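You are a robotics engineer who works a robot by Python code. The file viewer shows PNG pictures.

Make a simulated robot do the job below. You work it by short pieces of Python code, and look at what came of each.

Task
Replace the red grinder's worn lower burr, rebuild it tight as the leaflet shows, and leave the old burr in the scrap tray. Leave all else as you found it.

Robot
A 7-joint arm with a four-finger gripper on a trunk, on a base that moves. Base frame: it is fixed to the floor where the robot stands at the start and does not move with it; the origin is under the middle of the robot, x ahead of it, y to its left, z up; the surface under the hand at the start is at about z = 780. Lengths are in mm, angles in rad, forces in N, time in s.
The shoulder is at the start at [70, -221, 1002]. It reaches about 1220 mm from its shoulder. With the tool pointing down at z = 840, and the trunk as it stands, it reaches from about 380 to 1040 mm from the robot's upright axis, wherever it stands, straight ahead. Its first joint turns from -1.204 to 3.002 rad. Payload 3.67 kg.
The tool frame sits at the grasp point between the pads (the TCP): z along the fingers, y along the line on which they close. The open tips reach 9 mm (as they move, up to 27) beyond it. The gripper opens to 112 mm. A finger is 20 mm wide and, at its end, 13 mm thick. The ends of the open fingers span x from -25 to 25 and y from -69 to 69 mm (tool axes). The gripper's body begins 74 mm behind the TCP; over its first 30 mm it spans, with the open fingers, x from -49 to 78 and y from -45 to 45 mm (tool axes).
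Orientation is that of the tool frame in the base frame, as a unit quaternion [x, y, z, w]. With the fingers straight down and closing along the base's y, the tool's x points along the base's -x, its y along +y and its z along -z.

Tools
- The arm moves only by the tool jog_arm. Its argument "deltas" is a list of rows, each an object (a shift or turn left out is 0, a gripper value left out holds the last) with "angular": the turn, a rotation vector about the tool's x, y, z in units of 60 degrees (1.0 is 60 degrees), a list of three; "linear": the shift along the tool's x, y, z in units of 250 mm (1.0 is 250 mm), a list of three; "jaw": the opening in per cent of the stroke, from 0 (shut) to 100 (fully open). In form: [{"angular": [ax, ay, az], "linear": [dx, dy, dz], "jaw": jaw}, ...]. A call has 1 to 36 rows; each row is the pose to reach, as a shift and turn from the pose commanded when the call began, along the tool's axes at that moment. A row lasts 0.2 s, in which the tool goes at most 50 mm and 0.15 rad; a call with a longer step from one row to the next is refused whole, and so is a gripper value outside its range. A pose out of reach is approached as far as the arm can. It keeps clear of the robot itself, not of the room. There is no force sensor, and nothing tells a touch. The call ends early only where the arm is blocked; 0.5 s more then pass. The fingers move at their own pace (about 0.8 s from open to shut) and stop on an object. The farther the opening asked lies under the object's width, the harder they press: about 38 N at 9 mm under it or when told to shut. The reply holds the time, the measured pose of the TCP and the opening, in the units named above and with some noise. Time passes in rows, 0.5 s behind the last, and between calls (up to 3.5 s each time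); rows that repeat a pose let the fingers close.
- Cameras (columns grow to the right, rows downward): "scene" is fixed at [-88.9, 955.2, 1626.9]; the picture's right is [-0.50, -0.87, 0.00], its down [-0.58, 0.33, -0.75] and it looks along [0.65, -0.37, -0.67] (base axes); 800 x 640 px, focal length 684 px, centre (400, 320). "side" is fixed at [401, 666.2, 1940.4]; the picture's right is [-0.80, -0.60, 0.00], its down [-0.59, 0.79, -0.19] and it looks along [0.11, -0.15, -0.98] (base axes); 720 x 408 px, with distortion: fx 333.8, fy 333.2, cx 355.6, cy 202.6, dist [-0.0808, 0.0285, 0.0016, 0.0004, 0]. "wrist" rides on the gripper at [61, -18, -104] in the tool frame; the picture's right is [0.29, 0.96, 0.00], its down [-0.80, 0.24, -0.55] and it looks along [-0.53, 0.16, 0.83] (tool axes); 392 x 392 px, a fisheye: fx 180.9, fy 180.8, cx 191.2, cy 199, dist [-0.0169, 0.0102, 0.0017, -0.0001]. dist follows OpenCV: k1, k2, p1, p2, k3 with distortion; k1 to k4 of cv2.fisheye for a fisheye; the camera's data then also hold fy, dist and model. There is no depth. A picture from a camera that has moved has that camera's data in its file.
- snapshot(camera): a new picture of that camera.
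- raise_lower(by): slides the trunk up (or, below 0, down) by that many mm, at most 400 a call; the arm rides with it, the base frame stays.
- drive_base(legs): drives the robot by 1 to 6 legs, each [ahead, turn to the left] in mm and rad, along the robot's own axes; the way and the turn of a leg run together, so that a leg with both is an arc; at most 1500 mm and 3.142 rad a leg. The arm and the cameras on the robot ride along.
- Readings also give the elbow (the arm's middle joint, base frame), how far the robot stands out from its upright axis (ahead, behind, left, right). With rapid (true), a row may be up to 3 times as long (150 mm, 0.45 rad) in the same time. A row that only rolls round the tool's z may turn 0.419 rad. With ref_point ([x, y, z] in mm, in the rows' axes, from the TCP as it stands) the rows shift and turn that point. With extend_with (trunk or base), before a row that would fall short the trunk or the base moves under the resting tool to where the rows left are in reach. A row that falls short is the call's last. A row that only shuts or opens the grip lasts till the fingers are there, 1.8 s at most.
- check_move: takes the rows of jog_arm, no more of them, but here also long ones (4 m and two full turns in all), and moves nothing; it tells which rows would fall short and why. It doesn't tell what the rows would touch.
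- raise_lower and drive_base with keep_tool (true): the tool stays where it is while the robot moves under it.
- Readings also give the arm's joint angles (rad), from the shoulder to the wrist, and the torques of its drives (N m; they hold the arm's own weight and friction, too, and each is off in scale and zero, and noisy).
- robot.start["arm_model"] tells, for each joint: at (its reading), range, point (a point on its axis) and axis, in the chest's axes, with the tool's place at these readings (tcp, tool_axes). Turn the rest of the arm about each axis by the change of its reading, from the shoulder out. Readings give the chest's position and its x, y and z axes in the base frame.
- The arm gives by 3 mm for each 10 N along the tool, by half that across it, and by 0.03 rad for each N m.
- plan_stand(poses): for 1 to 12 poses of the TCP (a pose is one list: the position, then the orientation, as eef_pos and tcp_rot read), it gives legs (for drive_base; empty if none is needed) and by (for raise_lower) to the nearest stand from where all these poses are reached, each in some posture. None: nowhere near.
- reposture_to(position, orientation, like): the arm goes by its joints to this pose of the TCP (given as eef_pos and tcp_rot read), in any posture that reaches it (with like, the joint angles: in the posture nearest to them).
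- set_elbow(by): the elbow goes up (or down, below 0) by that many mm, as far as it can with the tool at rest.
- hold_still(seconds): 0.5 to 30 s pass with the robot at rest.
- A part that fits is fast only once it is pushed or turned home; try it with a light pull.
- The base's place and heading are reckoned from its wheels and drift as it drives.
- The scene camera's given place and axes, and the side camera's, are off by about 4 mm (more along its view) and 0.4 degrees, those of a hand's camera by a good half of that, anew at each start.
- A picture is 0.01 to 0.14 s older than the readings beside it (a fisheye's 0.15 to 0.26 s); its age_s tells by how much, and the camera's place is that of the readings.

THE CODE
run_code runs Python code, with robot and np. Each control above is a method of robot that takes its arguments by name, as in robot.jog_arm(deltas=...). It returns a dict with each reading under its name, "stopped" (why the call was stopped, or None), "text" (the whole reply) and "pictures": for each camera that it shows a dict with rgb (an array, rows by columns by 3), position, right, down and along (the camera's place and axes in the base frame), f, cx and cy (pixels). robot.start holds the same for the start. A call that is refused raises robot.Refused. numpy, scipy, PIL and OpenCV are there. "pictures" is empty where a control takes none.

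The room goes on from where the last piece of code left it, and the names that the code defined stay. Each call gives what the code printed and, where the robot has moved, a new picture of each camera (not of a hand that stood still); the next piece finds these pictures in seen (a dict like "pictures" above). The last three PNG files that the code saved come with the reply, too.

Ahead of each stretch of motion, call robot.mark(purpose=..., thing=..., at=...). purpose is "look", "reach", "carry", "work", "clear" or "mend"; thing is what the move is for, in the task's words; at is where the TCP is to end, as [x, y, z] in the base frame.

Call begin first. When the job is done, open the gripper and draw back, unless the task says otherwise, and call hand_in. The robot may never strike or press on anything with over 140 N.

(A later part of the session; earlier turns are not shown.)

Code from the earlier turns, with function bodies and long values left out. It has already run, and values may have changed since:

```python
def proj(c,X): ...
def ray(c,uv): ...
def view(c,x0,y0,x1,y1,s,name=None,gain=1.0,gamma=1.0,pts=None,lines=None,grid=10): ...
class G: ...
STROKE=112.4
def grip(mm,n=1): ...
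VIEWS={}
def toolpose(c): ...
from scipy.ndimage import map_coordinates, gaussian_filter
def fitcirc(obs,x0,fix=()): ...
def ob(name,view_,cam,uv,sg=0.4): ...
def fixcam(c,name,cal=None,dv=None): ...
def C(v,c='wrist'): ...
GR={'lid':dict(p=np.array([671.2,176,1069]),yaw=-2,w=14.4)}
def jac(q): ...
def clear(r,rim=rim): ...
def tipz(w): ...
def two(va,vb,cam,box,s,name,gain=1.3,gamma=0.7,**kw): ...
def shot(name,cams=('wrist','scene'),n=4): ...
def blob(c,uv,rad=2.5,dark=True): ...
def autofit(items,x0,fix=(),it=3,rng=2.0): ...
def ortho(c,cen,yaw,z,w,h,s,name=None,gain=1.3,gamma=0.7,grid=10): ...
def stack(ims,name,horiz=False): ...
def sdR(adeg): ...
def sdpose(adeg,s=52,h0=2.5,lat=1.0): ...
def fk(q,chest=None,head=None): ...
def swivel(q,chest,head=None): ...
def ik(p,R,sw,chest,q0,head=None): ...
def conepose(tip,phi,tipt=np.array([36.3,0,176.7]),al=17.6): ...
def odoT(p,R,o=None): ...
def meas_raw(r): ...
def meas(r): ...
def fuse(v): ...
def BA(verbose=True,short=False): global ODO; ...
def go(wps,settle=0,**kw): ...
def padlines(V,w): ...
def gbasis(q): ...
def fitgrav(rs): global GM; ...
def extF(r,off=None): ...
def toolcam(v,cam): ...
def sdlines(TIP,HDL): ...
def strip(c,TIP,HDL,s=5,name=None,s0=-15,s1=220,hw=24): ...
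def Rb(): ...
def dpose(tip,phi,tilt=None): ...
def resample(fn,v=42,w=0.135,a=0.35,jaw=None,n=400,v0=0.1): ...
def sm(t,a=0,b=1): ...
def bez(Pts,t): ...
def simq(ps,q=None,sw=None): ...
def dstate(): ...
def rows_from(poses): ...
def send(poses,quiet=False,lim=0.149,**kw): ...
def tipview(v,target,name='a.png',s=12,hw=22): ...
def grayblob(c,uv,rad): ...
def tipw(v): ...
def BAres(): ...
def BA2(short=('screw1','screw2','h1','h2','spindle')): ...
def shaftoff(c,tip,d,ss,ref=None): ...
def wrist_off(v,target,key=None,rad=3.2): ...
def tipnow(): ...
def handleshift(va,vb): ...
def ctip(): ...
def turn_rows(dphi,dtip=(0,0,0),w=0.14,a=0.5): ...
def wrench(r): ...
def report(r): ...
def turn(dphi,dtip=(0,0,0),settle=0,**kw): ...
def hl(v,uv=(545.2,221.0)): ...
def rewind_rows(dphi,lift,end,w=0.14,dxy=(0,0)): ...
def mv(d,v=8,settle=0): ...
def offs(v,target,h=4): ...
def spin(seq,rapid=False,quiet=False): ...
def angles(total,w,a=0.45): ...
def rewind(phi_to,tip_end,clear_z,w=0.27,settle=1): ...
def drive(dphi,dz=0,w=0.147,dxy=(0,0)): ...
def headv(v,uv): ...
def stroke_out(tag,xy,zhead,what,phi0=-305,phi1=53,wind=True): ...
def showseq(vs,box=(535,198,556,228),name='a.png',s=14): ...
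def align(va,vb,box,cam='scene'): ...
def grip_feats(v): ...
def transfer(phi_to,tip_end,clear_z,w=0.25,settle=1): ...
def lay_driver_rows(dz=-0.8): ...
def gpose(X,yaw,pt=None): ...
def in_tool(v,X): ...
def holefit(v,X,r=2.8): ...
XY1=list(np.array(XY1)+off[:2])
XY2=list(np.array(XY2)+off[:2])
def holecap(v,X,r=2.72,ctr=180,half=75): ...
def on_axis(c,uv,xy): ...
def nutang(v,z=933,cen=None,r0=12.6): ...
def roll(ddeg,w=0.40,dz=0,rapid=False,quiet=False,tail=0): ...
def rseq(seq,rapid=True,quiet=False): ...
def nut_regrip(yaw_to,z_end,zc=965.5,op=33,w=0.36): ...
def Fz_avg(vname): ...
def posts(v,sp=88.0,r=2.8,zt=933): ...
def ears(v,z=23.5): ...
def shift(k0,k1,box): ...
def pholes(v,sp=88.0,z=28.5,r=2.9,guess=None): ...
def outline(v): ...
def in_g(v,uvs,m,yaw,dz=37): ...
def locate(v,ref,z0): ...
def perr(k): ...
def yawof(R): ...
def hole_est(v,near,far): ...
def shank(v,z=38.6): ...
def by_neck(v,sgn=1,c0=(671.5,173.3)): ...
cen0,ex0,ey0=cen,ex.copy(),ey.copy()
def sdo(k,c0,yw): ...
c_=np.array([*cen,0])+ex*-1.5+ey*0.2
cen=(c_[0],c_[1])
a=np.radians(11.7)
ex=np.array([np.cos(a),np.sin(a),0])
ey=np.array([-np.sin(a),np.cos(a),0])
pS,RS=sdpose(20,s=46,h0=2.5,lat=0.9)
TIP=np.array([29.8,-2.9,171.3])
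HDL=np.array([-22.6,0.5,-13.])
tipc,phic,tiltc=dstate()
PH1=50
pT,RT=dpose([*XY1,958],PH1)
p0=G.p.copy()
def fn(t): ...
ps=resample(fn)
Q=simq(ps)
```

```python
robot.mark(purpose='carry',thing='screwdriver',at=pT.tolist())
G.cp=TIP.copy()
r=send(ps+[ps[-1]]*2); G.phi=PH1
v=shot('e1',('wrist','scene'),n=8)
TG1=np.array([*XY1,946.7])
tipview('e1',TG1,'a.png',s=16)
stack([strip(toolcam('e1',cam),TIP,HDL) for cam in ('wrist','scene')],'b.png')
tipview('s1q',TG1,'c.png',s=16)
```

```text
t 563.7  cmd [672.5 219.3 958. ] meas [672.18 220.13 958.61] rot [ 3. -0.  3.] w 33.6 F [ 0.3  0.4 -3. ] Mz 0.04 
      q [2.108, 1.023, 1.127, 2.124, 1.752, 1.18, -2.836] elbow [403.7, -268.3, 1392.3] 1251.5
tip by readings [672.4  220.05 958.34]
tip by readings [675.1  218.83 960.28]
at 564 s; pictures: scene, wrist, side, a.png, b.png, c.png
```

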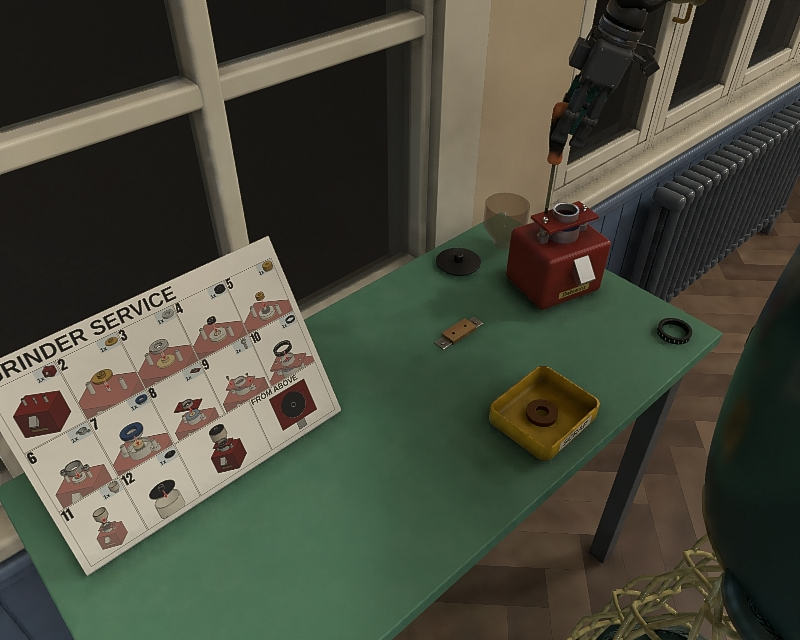

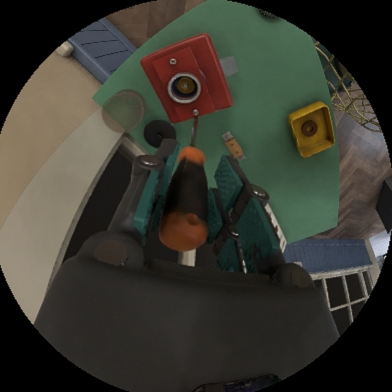

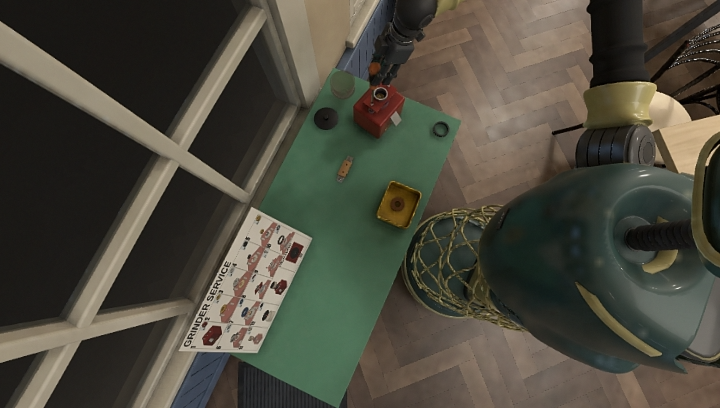

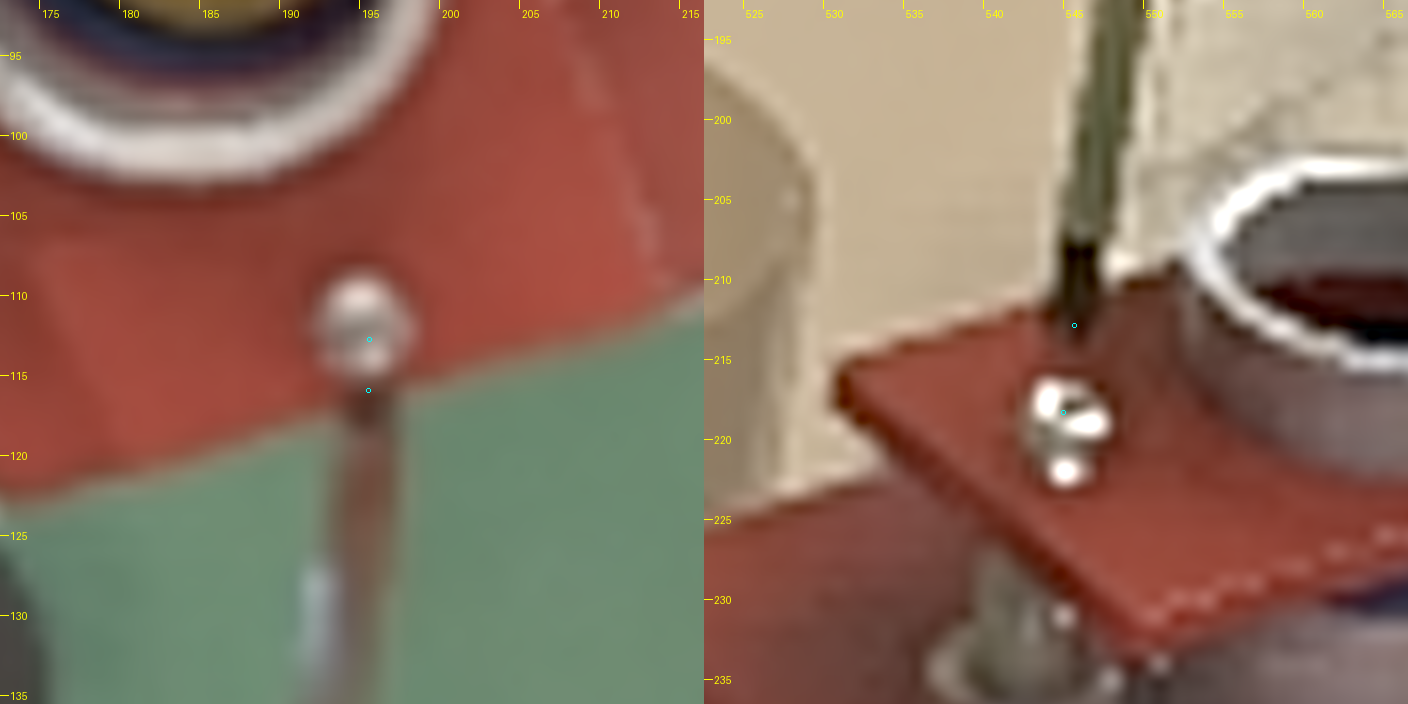

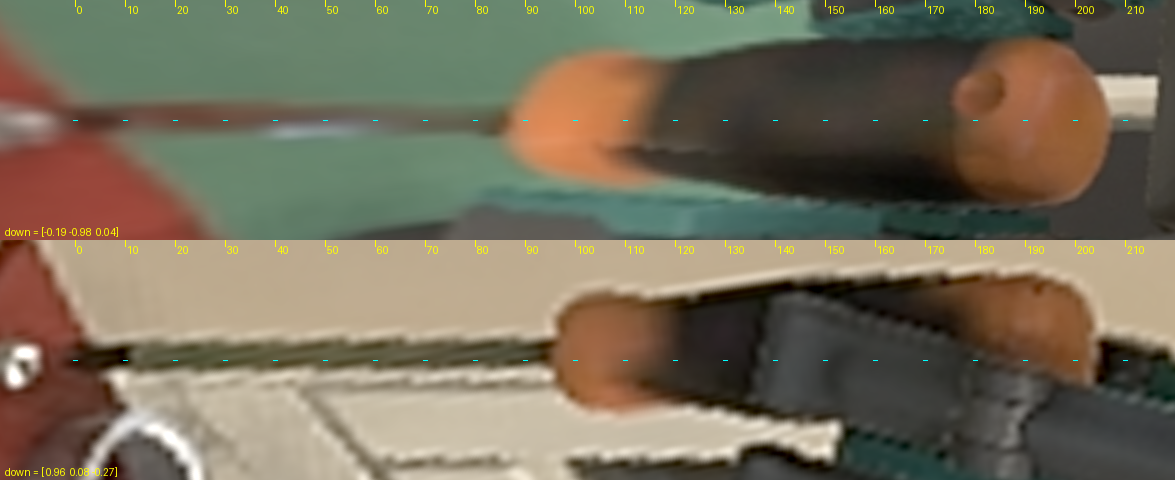

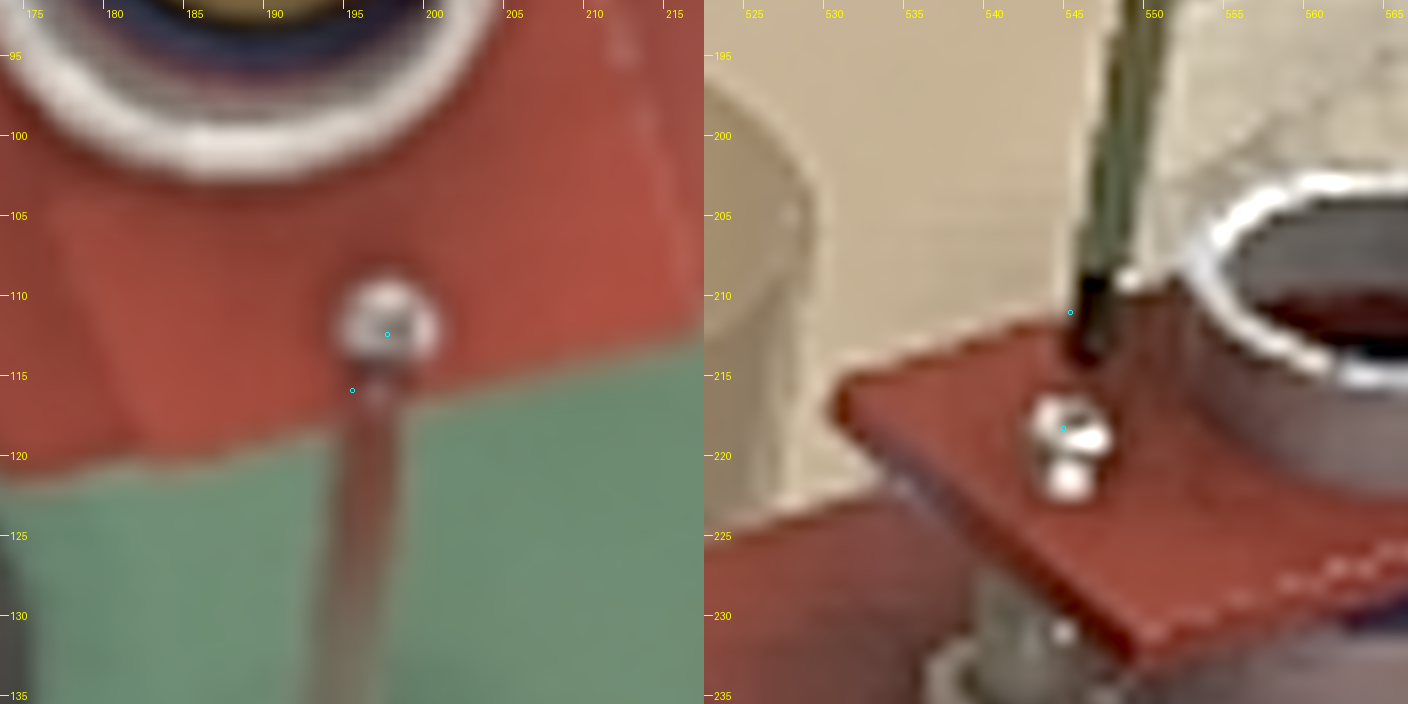

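```python
keep=TIP.copy(),HDL.copy()
print('now'); offs('e1',TG1)
for cam in ('wrist','scene'):
    t=toolcam('e1',cam); d=(TIP-HDL)/np.linalg.norm(TIP-HDL); print(cam,shaftoff(t,TIP,d,[20,35,50,65,80]))
t=toolcam('d4','wrist'); print('d4',shaftoff(t,TIP,d,[20,35,50,65,80]))
TIP=np.array([32.9,-0.9,173.8])
for k in ('s1p','s1q'): print(k,VIEWS[k]['pt']+VIEWS[k]['Rt']@TIP); offs(k,TG1)
TIP,HDL=keep
# height of the border between the black tip and the steel shaft, in the fixed camera
def blackend(k,xy):
    c=C(k,'scene'); zs=np.arange(955,985,0.1); im=np.asarray(c['rgb'],float).mean(2); pr=0
    uv=proj(c,np.c_[np.tile(xy,(len(zs),1)),zs]); pr=np.min([map_coordinates(im,[uv[:,1],uv[:,0]+o],order=1) for o in np.arange(-1.5,1.6,0.5)],axis=0)
    g=np.gradient(gaussian_filter(pr,6)); i=np.argmax(g*(zs>960)); return zs[i]
for k,T_ in (('e1',TIP),('s1q',[32.9,-0.9,173.8]),('s1p',[32.9,-0.9,173.8])):
    tp=VIEWS[k]['pt']+VIEWS[k]['Rt']@np.array(T_); print(k,tp.round(1),blackend(k,tp[:2])-tp[2])
for L in G.log:
    if 100<L['r']['time_s']<260 and L['jaw']*STROKE/100<12:
        G.cp=np.array([32.9,-0.9,173.8]); w=wrench(L['r']); p,R=meas(L['r']); print(L['r']['time_s'],(L['p']+L['R']@G.cp).round(1),(p+R@G.cp).round(1),w.round(2))
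G.cp=TIP.copy()
```

```text
now
wrist [-0.14  1.95 11.64] r 3.05 | scene -1.18 along [-0.7  -0.72] wrist says -1.3
wrist (array([-0.69, -0.78, -1.4 , -0.26,  0.44]), array([-0.19, -0.98,  0.04]))
scene (array([-0.69, -0.78, -1.21, -0.94, -1.02]), array([ 0.96,  0.08, -0.27]))
d4 (array([ 0.33, -0.33,  0.04,  0.27,  1.23]), array([-0.19, -0.98,  0.04]))
s1p [673.78 217.5  955.67]
wrist [0.83 1.84 8.97] r 3.15 | scene -0.77 along [-0.7  -0.72] wrist says -1.9
s1q [672.13 218.24 957.01]
wrist [ 0.06 -0.17 10.31] r 2.99 | scene 0.95 along [-0.7  -0.72] wrist says 0.08
e1 [672.4 220.1 958.3] 10.964826610875093
s1q [672.1 218.2 957. ] 9.685337848727386
s1p [673.8 217.5 955.7] 12.133108512443187
102.2 [671.6 216.9 950. ] [672.8 218.1 948.8] [ 0.34  0.49 -4.23 -0.09]
107.5 [672.2 218.1 939.3] [672.  218.4 944.9] [ 0.22  0.34 12.58 -0.02]
112.4 [671.6 216.9 939.7] [673.7 218.6 944.4] [-0.3  -0.48  8.95  0.05]
113.3 [671.6 216.9 954.7] [673.5 217.5 953.4] [ 0.21  0.15 -2.52 -0.01]
119.0 [671.6 217.1 950.3] [673.  217.8 949.4] [ 0.75  0.64 -4.52 -0.04]
126.4 [671.5 217.1 941. ] [672.9 218.6 945.1] [ 0.35 -0.11  9.84 -0.08]
127.5 [671.5 217.1 956. ] [671.8 217.8 956. ] [-0.29 -0.15 -1.38  0.03]
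133.0 [671.6 217.1 951. ] [673.2 217.2 950.7] [ 0.32  0.73 -4.28 -0.07]
140.4 [671.5 217.1 941.7] [672.8 219.2 946.8] [ 0.11 -0.59  9.78 -0.03]
141.4 [671.5 217.1 956.7] [671.8 218.1 956.6] [ 0.27  0.35 -2.9   0.  ]
147.2 [671.9 217.6 951.9] [672.  218.1 950. ] [ 0.69  0.5  -4.06 -0.04]
154.5 [671.9 217.6 942.6] [673.  219.8 947.3] [-0.81 -0.39 10.62  0.01]
155.5 [671.9 217.6 957.6] [673.5 218.1 956.3] [ 0.02 -0.14 -1.46  0.06]
161.2 [671.9 217.6 952.6] [672.6 219.  952.8] [ 0.7   0.23 -3.65 -0.13]
168.9 [671.9 217.6 943.3] [673.4 219.5 946.7] [-0.15 -0.43  7.35  0.12]
169.7 [671.9 217.6 958.3] [672.  217.5 957.4] [ 0.3   0.21 -1.87  0.03]
176.0 [668.5 129.7 955. ] [670.4 131.4 953.8] [ 0.39  0.17 -3.37 -0.01]
177.2 [668.4 129.1 937.8] [670.9 131.7 944.6] [-1.01  0.04 15.81  0.04]
182.0 [667.8 128.9 938.3] [669.  130.5 944.4] [ 0.4   0.08 13.58  0.08]
186.6 [668.4 129.1 938.7] [670.3 130.3 943.8] [-0.49 -0.1  11.85 -0.04]
187.8 [668.4 129.1 953.7] [669.  128.9 953.1] [-0.25  0.16 -1.94 -0.01]
193.6 [668.4 129.4 949.6] [669.3 130.7 947.4] [ 0.87  0.76 -5.7  -0.1 ]
201.0 [668.4 129.4 940.3] [670.4 130.2 945.6] [-0.2   0.21  9.05 -0.02]
202.1 [668.4 129.4 955.3] [669.9 131.3 954.3] [-0.07  0.54 -2.01  0.05]
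208.5 [668.4 129.4 950.3] [668.4 131.1 949.5] [ 0.83  0.35 -4.46 -0.01]
216.0 [668.4 129.4 941. ] [669.6 131.8 945.5] [ 0.41 -0.39 11.23  0.02]
217.1 [668.4 129.4 956. ] [669.2 129.8 953.2] [ 0.81  0.67 -3.97 -0.06]
223.3 [668.5 130.  951. ] [670.8 131.1 949.6] [-0.06  0.4  -3.17  0.05]
230.8 [668.5 130.  941.7] [668.8 131.4 946.5] [-0.53 -1.03 11.05  0.14]
231.8 [668.5 130.  956.7] [670.6 130.6 957.1] [ 0.08  0.03 -1.41  0.02]
237.3 [668.5 130.  951.7] [670.6 131.4 951.2] [ 0.69 -0.19 -2.83 -0.06]
244.8 [668.5 130.  942.4] [670.  132.4 948.4] [-0.17 -0.34  9.44  0.04]
245.7 [668.5 130.  957.4] [668.9 130.6 957.6] [ 0.29  0.19 -2.33 -0.03]
251.4 [668.5 130.  952.5] [668.8 131.  952.6] [ 0.79  0.34 -4.61 -0.1 ]
258.7 [668.5 130.  943.2] [669.7 132.5 948.7] [-0.5   0.47  9.61 -0.04]
259.6 [668.5 130.  958.2] [669.7 130.7 957.8] [-0.03  0.12 -1.33 -0.08]
at 564 s; pictures: none, as the robot has not moved
```

```python
TIP=np.array([29.2,-2.5,171.3]); HDL=np.array([-23.3,0.7,-13.]); G.cp=TIP.copy()
XY1=[672.4,218.2]
robot.mark(purpose='work',thing='seat the screwdriver in the left screw',at=dpose([*XY1,943.5],PH1)[0].tolist())
pa,Ra=dpose([*XY1,952],PH1); pb,_=dpose([*XY1,943.5],PH1)
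r=go([(pa,Ra,None,5),(pb,Ra,None,3)],blend=1,settle=1)
v=shot('e2',('wrist','scene'),n=8)
tipview('e2',np.array([*XY1,946.7]),'a.png',s=16)
showseq(['e2','s1qe','s1me'],name='b.png',s=20)
```

```text
t 565.0  cmd [672.4 218.2 943.5] meas [674.14 218.16 948.87] rot [ 2. -9.  2.] w 33.6 F [ 0.2 -1.4  7.4] Mz 0.1 
      q [2.1, 1.026, 1.115, 2.133, 1.723, 1.162, -2.829] elbow [402.6, -271.7, 1387.1] 1253.0
tip by readings [674.26 217.85 947.91]
at 565 s; pictures: scene, wrist, side, a.png, b.png
```

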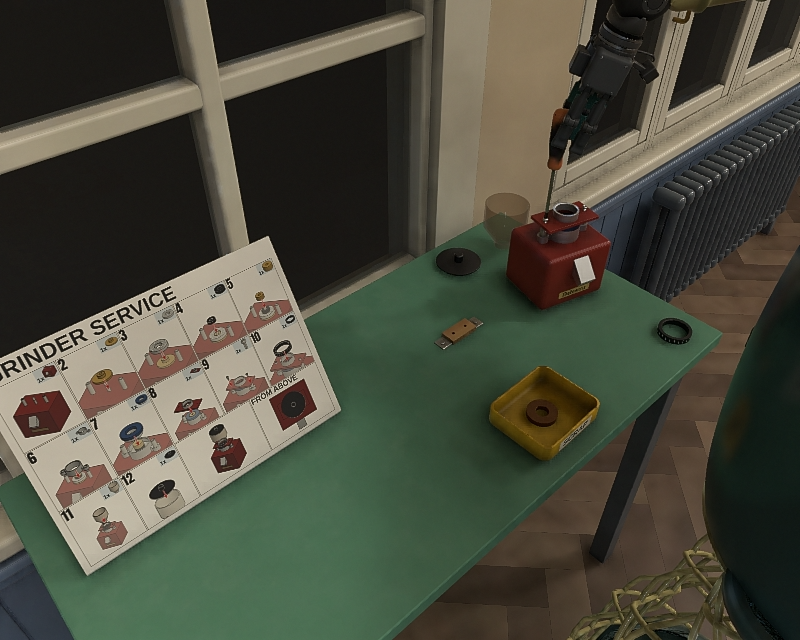

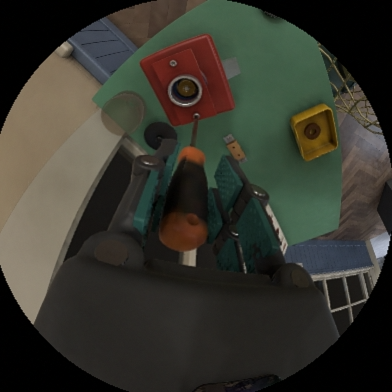

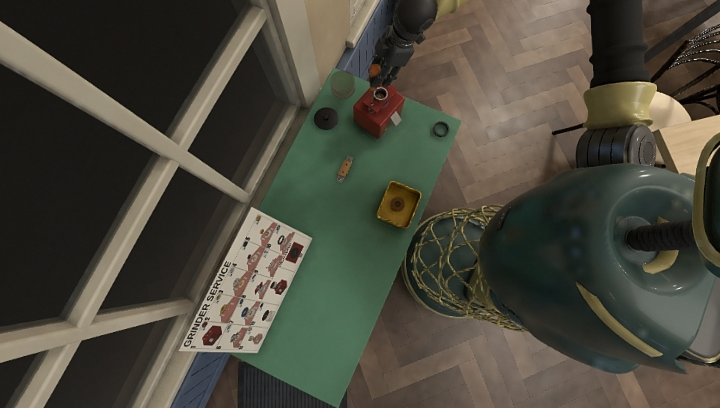

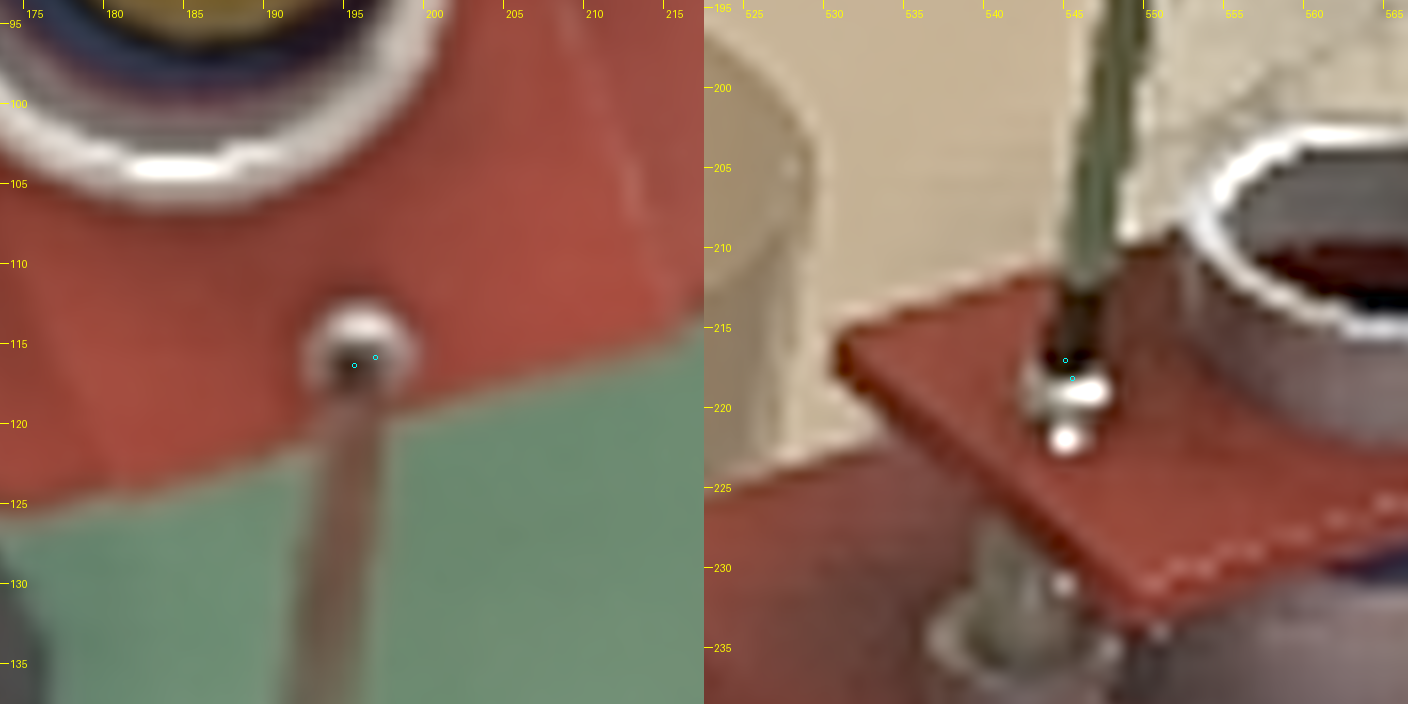

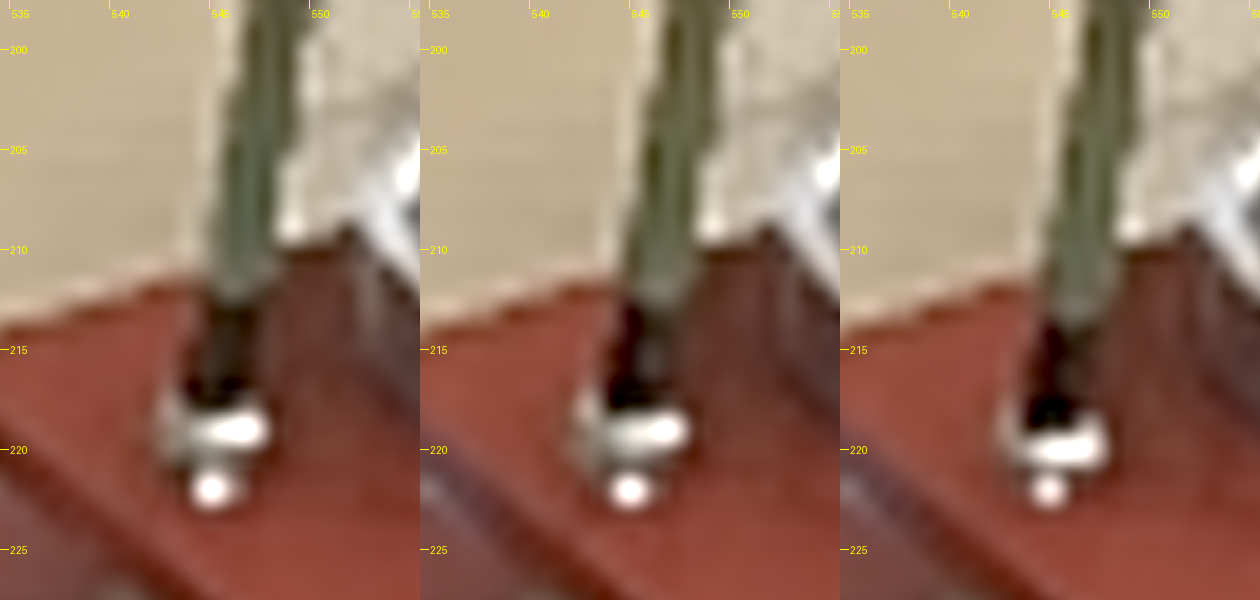

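```python
def stroke_in(tag,xy,zc,what,phi0,phi1,wind=True,dz=-0.7,w=0.208):
    """zc: commanded tip height while pressing at the stroke's start"""
    if wind:
        robot.mark(purpose='work',thing='wind the wrist back for the next stroke on the '+what,at=dpose([*xy,zc+10],phi0)[0].tolist())
        rewind(phi0,[*xy,zc+10],zc+14,settle=0)
    t=ctip(); d0=np.array([xy[0]-t[0],xy[1]-t[1],zc-t[2]])
    robot.mark(purpose='work',thing='drive in the '+what,at=dpose([*xy,zc+dz],phi1)[0].tolist())
    A=angles(np.radians(phi1-G.phi),w)
    seq=([(0,d0*f) for f in(0.4,0.8,1.0)] if abs(d0[2])>1 else [])+[(th,d0+[0,0,dz*th/A[-1]]) for th in A]
    r=spin(seq,rapid=True)
    shot(tag,n=6); return r
print(grip_feats('e2'))
r=stroke_in('e3',XY1,943.5,'left screw',PH1,-305,wind=False,dz=-1.2)
print(grip_feats('e3'))
showseq(['e2','e3'],name='b.png',s=20)
tipview('e3',np.array([*XY1,946.7]),'a.png',s=16)
```

```text
[187.78 205.18 161.53]
t 571.9  cmd [672.4 218.2 942.3] meas [675.43 220.14 946.65] rot [ 12. -17.   4.] w 33.4 F [2.4 0.6 5.9] Mz -0.04 
      q [2.651, 0.572, 0.305, 2.124, 2.314, 0.569, 2.976] elbow [357.7, -120.4, 1627.3] 1250.4
[187.35 205.39 161.12]
tip by readings [676.14 220.11 946.05]
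at 572 s; pictures: scene, wrist, side, b.png, a.png
```

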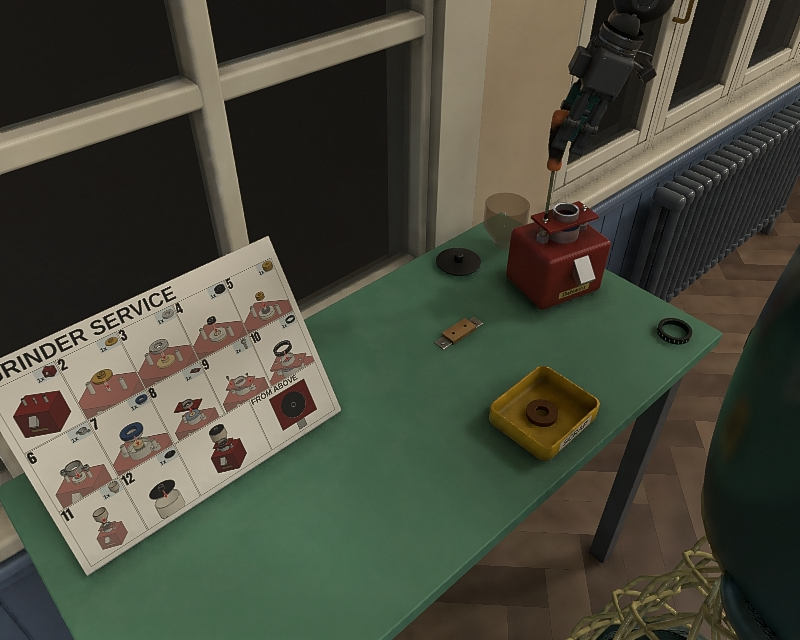

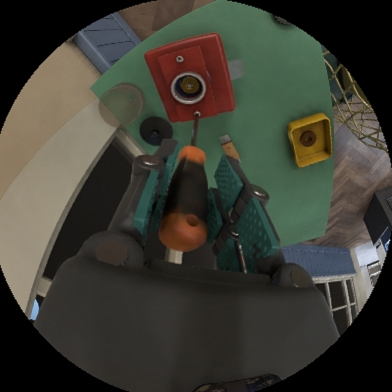

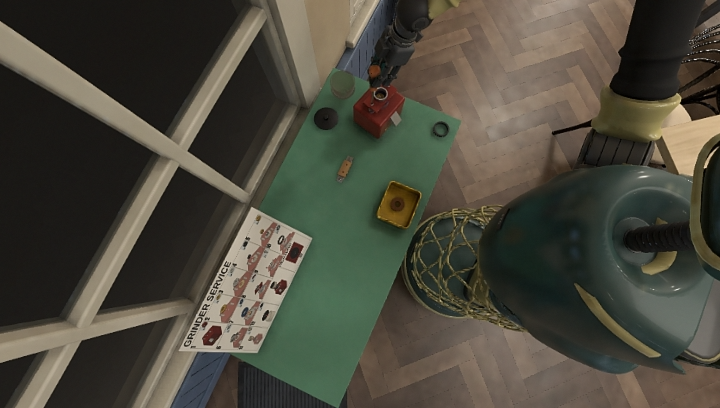

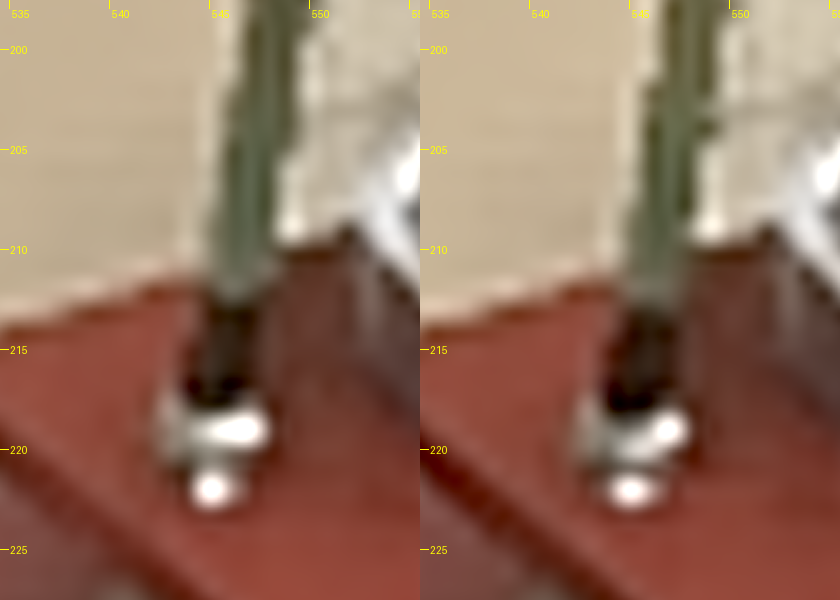

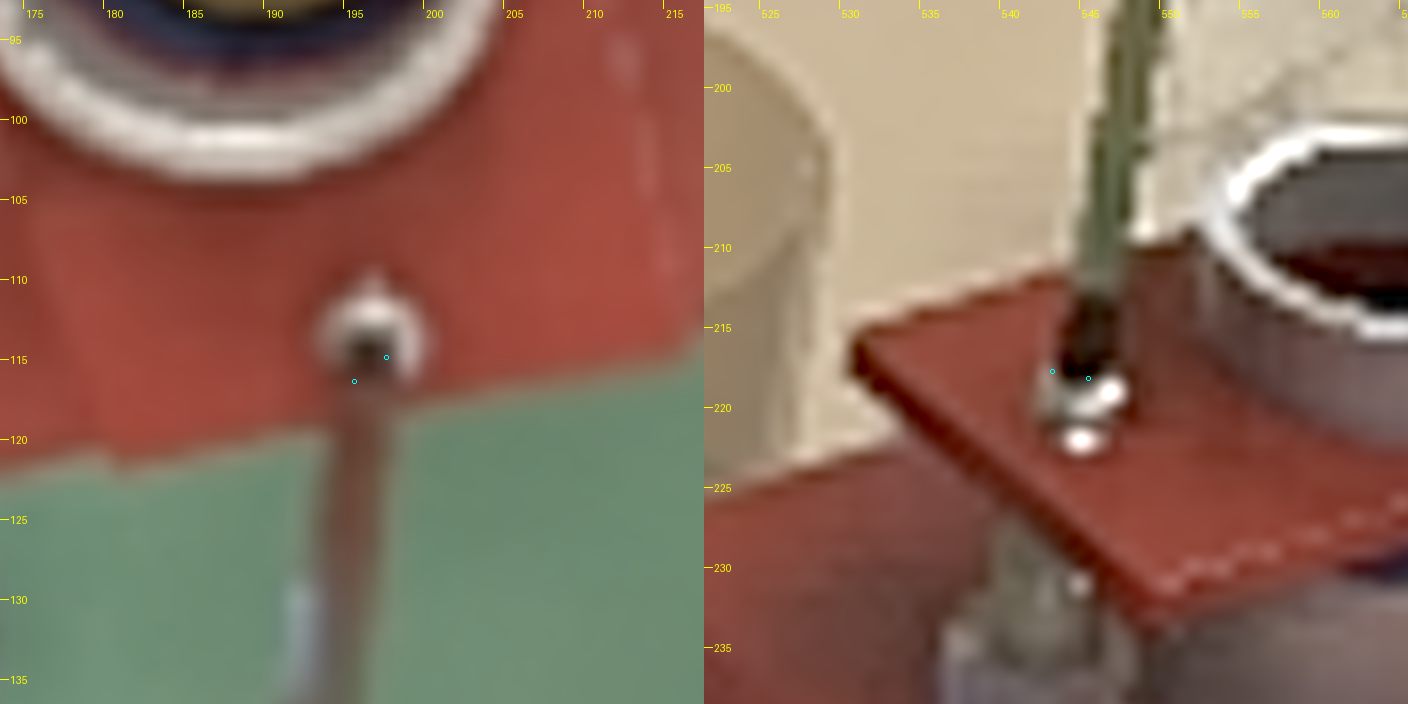

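```python
def tip_px(v,guess):
    t=toolcam(v,'wrist'); b,rr=grayblob(t,guess,3.2); return b,rr
def tip_from(v,guess=(196.5,114.5)):
    t=toolcam(v,'wrist'); b,rr=tip_px(v,guess); d=ray(t,b)[0]; o=t['position']; PV=np.array([-16.6,0.3,10.])
    L=np.linalg.norm(np.array([29.2,-2.5,171.3])-PV)+1.2
    # point on the ray at the driver's length from the pivot
    B=2*d@(o-PV); Cc=(o-PV)@(o-PV)-L*L; s=(-B+np.sqrt(B*B-4*(d@d)*Cc))/(2*d@d)
    return o+d*s,b,rr
for k in ('e2','e3'): print(k,tip_from(k))
X2=tip_from('e2')[0]; TIP2=TIP.copy(); HDL2=HDL.copy()
def retip(v):
    global TIP,HDL
    X,b,rr=tip_from(v,proj(toolcam(v,'wrist'),TIP)[0]); d=X-X2
    TIP=TIP2+d; HDL=HDL2-d*23/161; G.cp=TIP.copy(); print('TIP',TIP.round(2),b.round(2),round(rr,2))
def lift_out(xy,z):
    pa,Ra=dpose([*xy,z],G.phi); return go([(pa,Ra,None)],v=8)
def cycle(tag,prev,xy,zc,what,phi0,phi1,dz=-0.7,w=0.208):
    retip(prev)
    robot.mark(purpose='work',thing='lift the tip out of the '+what,at=dpose([*xy,zc+14],G.phi)[0].tolist())
    lift_out(xy,zc+14)
    return stroke_in(tag,xy,zc,what,phi0,phi1,dz=dz,w=w)
retip('e3')
robot.mark(purpose='work',thing='lift the tip out of the left screw',at=dpose([*XY1,956],G.phi)[0].tolist())
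lift_out(XY1,956)
robot.mark(purpose='work',thing='wind the wrist back for the next stroke on the left screw',at=dpose([*XY1,952],55)[0].tolist())
rewind(55,[*XY1,952],956,settle=1)
v=shot('e4',n=8); offs('e4',np.array([*XY1,946.0])); tipview('e4',np.array([*XY1,946.0]),'a.png',s=16)
```

```text
e2 (array([ 30.16,  -2.13, 172.28]), array([196.11, 115.8 ]), np.float64(3.3239166102534328))
e3 (array([ 34.11,  -1.94, 171.09]), array([197.04, 113.5 ]), np.float64(3.0983484835888206))
TIP [ 27.8  -12.11 171.27] [189.63 114.86] 3.42
t 572.8  cmd [672.4 218.2 956. ] meas [671.16 218.67 956.45] rot [ 3. -1. -1.] w 33.4 F [-0.5  0.4 -1.2] Mz 0.11 
      q [2.635, 0.616, 0.349, 2.087, 2.379, 0.674, 2.925] elbow [359.5, -136.1, 1610.0] 1250.4
t 578.4  cmd [672.4 218.2 952. ] meas [672.63 218.22 949.46] rot [ 2. -4. -1.] w 33.4 F [-0.  -0.2 -2. ] Mz 0.01 
      q [2.077, 1.033, 1.14, 2.091, 1.826, 1.18, -2.979] elbow [406.9, -272.7, 1380.7] 1251.9
wrist [-0.08  0.84  3.84] r 3.2 | scene 2.96 along [-0.7  -0.72] wrist says -0.55
tip by readings [672.59 219.07 949.84]
at 578 s; pictures: scene, wrist, side, a.png
```

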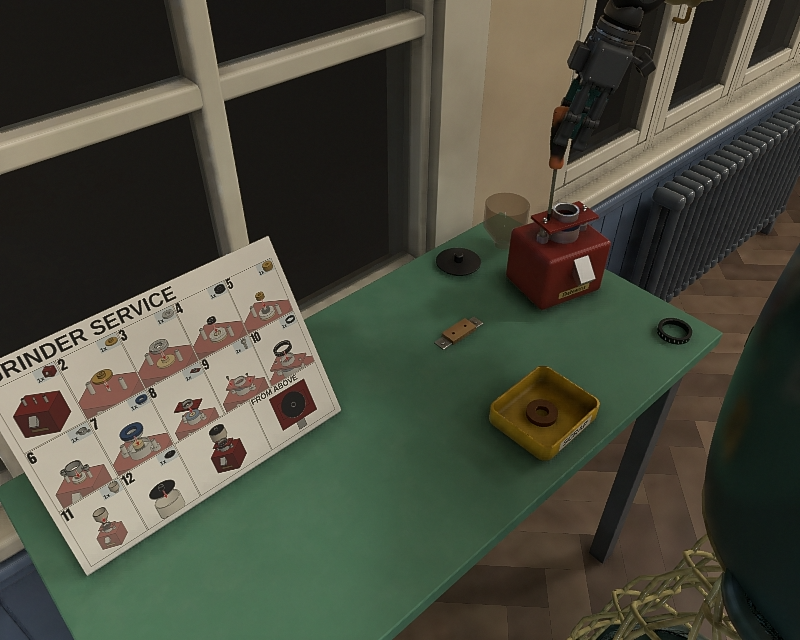

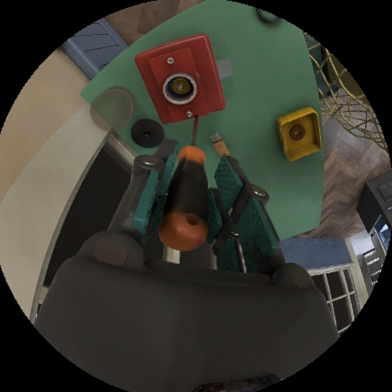

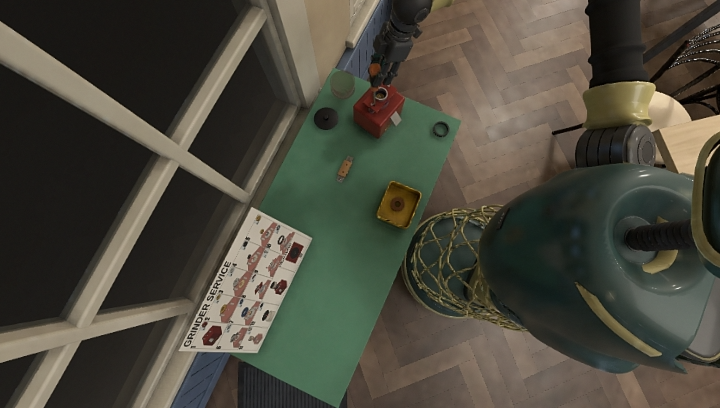

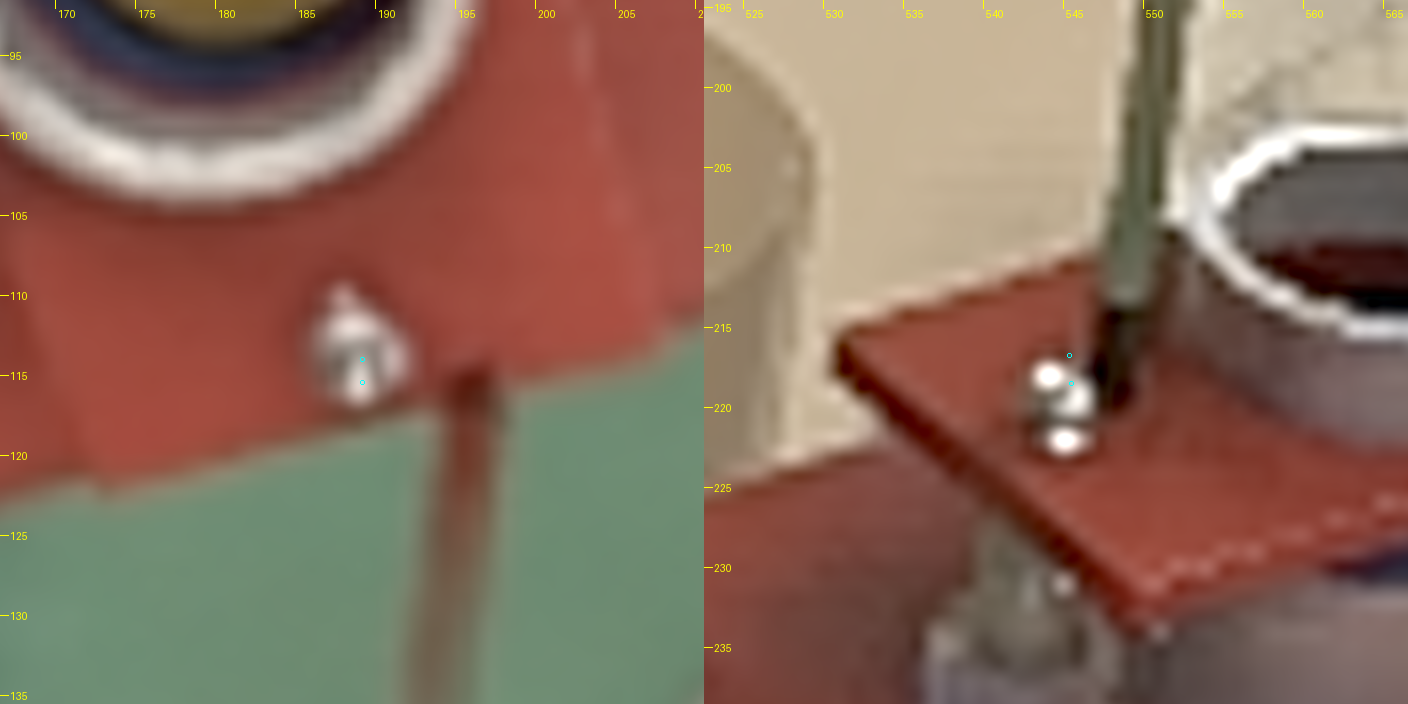

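```python
def retip(v,guess=(196.8,114.0)):
    global TIP,HDL
    X,b,rr=tip_from(v,guess); d=X-X2; new=TIP2+d
    print('TIP',new.round(2),b.round(2),round(rr,2))
    assert np.linalg.norm(b-np.array(guess))<2.5 and 2.6<rr<3.7
    TIP=new; HDL=HDL2-d*23/161; G.cp=TIP.copy()
retip('e3')
print('now',ctip())
robot.mark(purpose='mend',thing='bring the screwdriver back over the left screw',at=dpose([*XY1,953.5],50)[0].tolist())
G.phi=50; pa,Ra=dpose([*XY1,953.5],50)
r=go([(G.p+[0,0,3],None,None),(pa,Ra,None)],v=8,blend=1.5,settle=2)
v=shot('e5',n=8); offs('e5',np.array([*XY1,946.0])); tipview('e5',np.array([*XY1,946.0]),'a.png',s=16)
```

```text
TIP [ 33.15  -2.31 170.11] [197.04 113.5 ] 3.1
now [661.24 219.23 952.42]
t 579.7  cmd [672.4 218.2 953.5] meas [673.26 218.32 953.15] rot [ 2. -1. -4.] w 33.4 F [ 0.2  0.3 -1.5] Mz -0.02 
      q [2.103, 1.037, 1.122, 2.136, 1.726, 1.154, -2.824] elbow [402.0, -274.5, 1388.7] 1251.9
wrist [-0.19  0.02  8.08] r 3.17 | scene -2.1 along [-0.7  -0.72] wrist says 0.12
tip by readings [673.14 219.46 954.08]
at 580 s; pictures: scene, wrist, side, a.png
```

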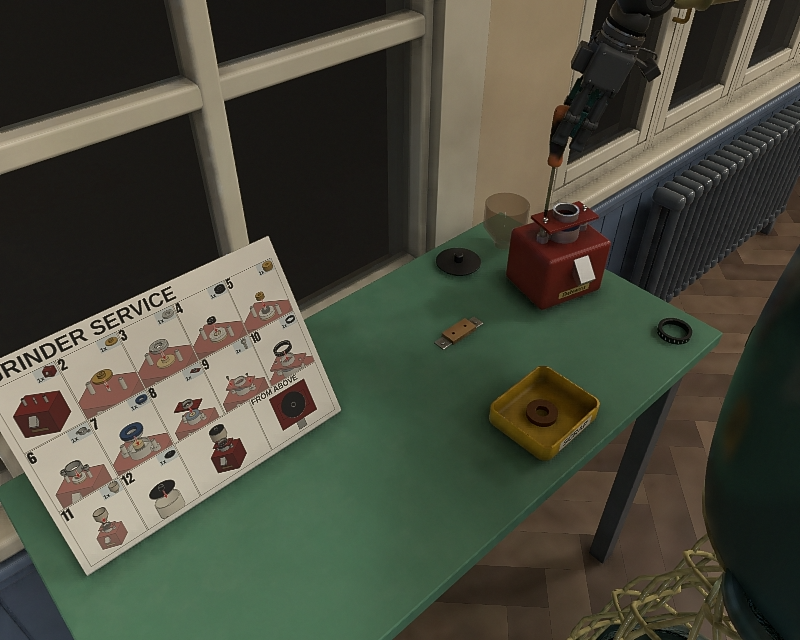

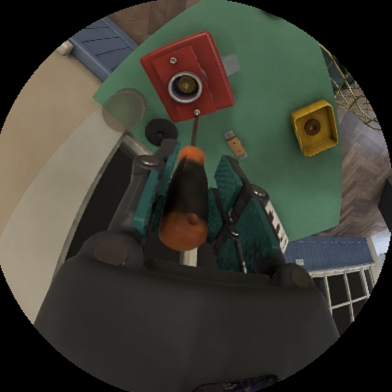

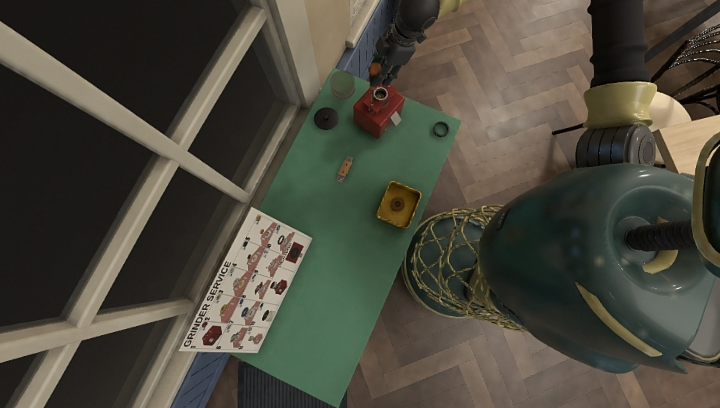

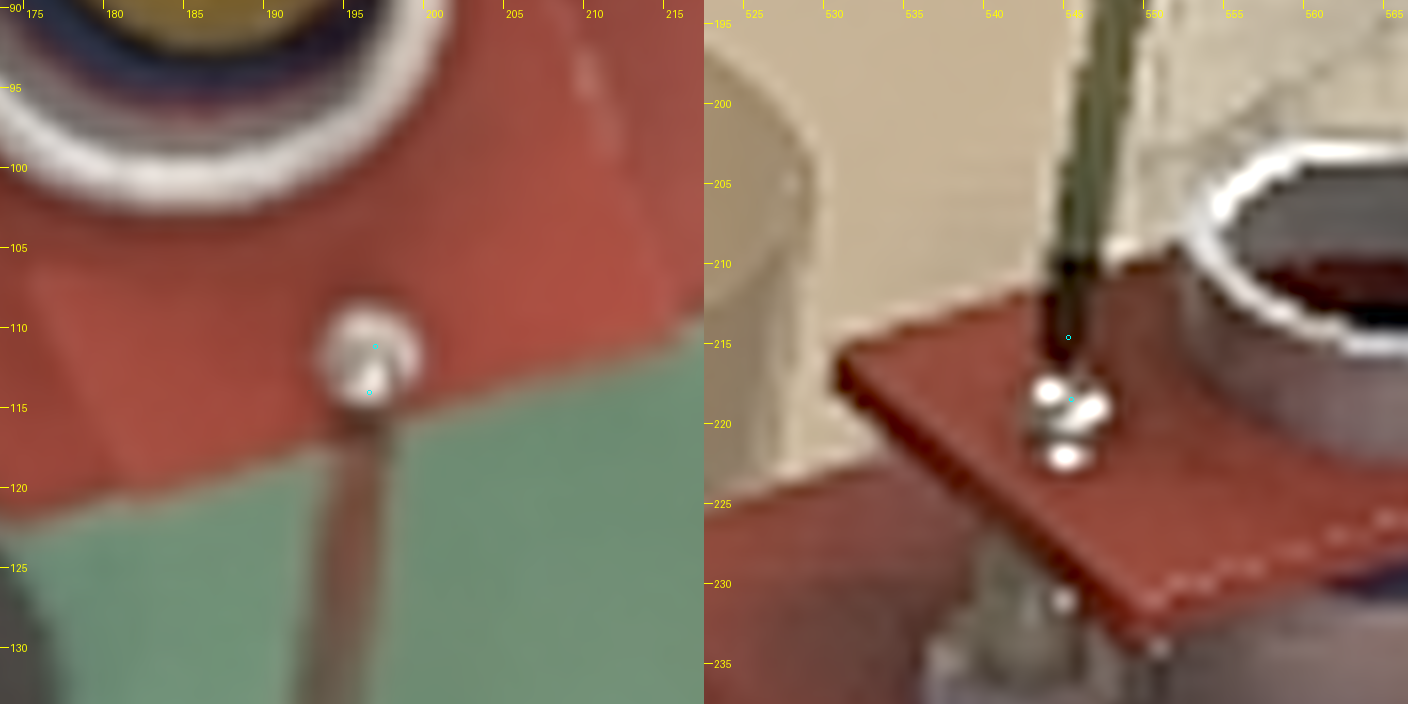

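```python
TIP=TIP+[-1.2,0,0.3]; HDL=HDL+[0.17,0,0]; G.cp=TIP.copy()
r=stroke_in('e6',XY1,942.3,'left screw',50,-298,wind=False,dz=-0.7)
print(tip_from('e6',(196.8,114)))
showseq(['e2','e3','e6'],name='b.png',s=20)
tipview('e6',np.array([*XY1,945.3]),'a.png',s=16)
```

```text
t 586.8  cmd [672.4 218.2 941.6] meas [675.91 222.08 948.29] rot [ 20. -19.   3.] w 33.4 F [1.6 1.8 9.2] Mz -0.01 
      q [2.611, 0.689, 0.384, 2.114, 2.234, 0.646, 2.896] elbow [363.9, -169.1, 1584.6] 1250.3
(array([ 37.19,  -1.81, 170.09]), array([197.77, 111.69]), np.float64(3.221242560705325))
tip by readings [675.88 222.02 947.94]
at 587 s; pictures: scene, wrist, side, b.png, a.png
```

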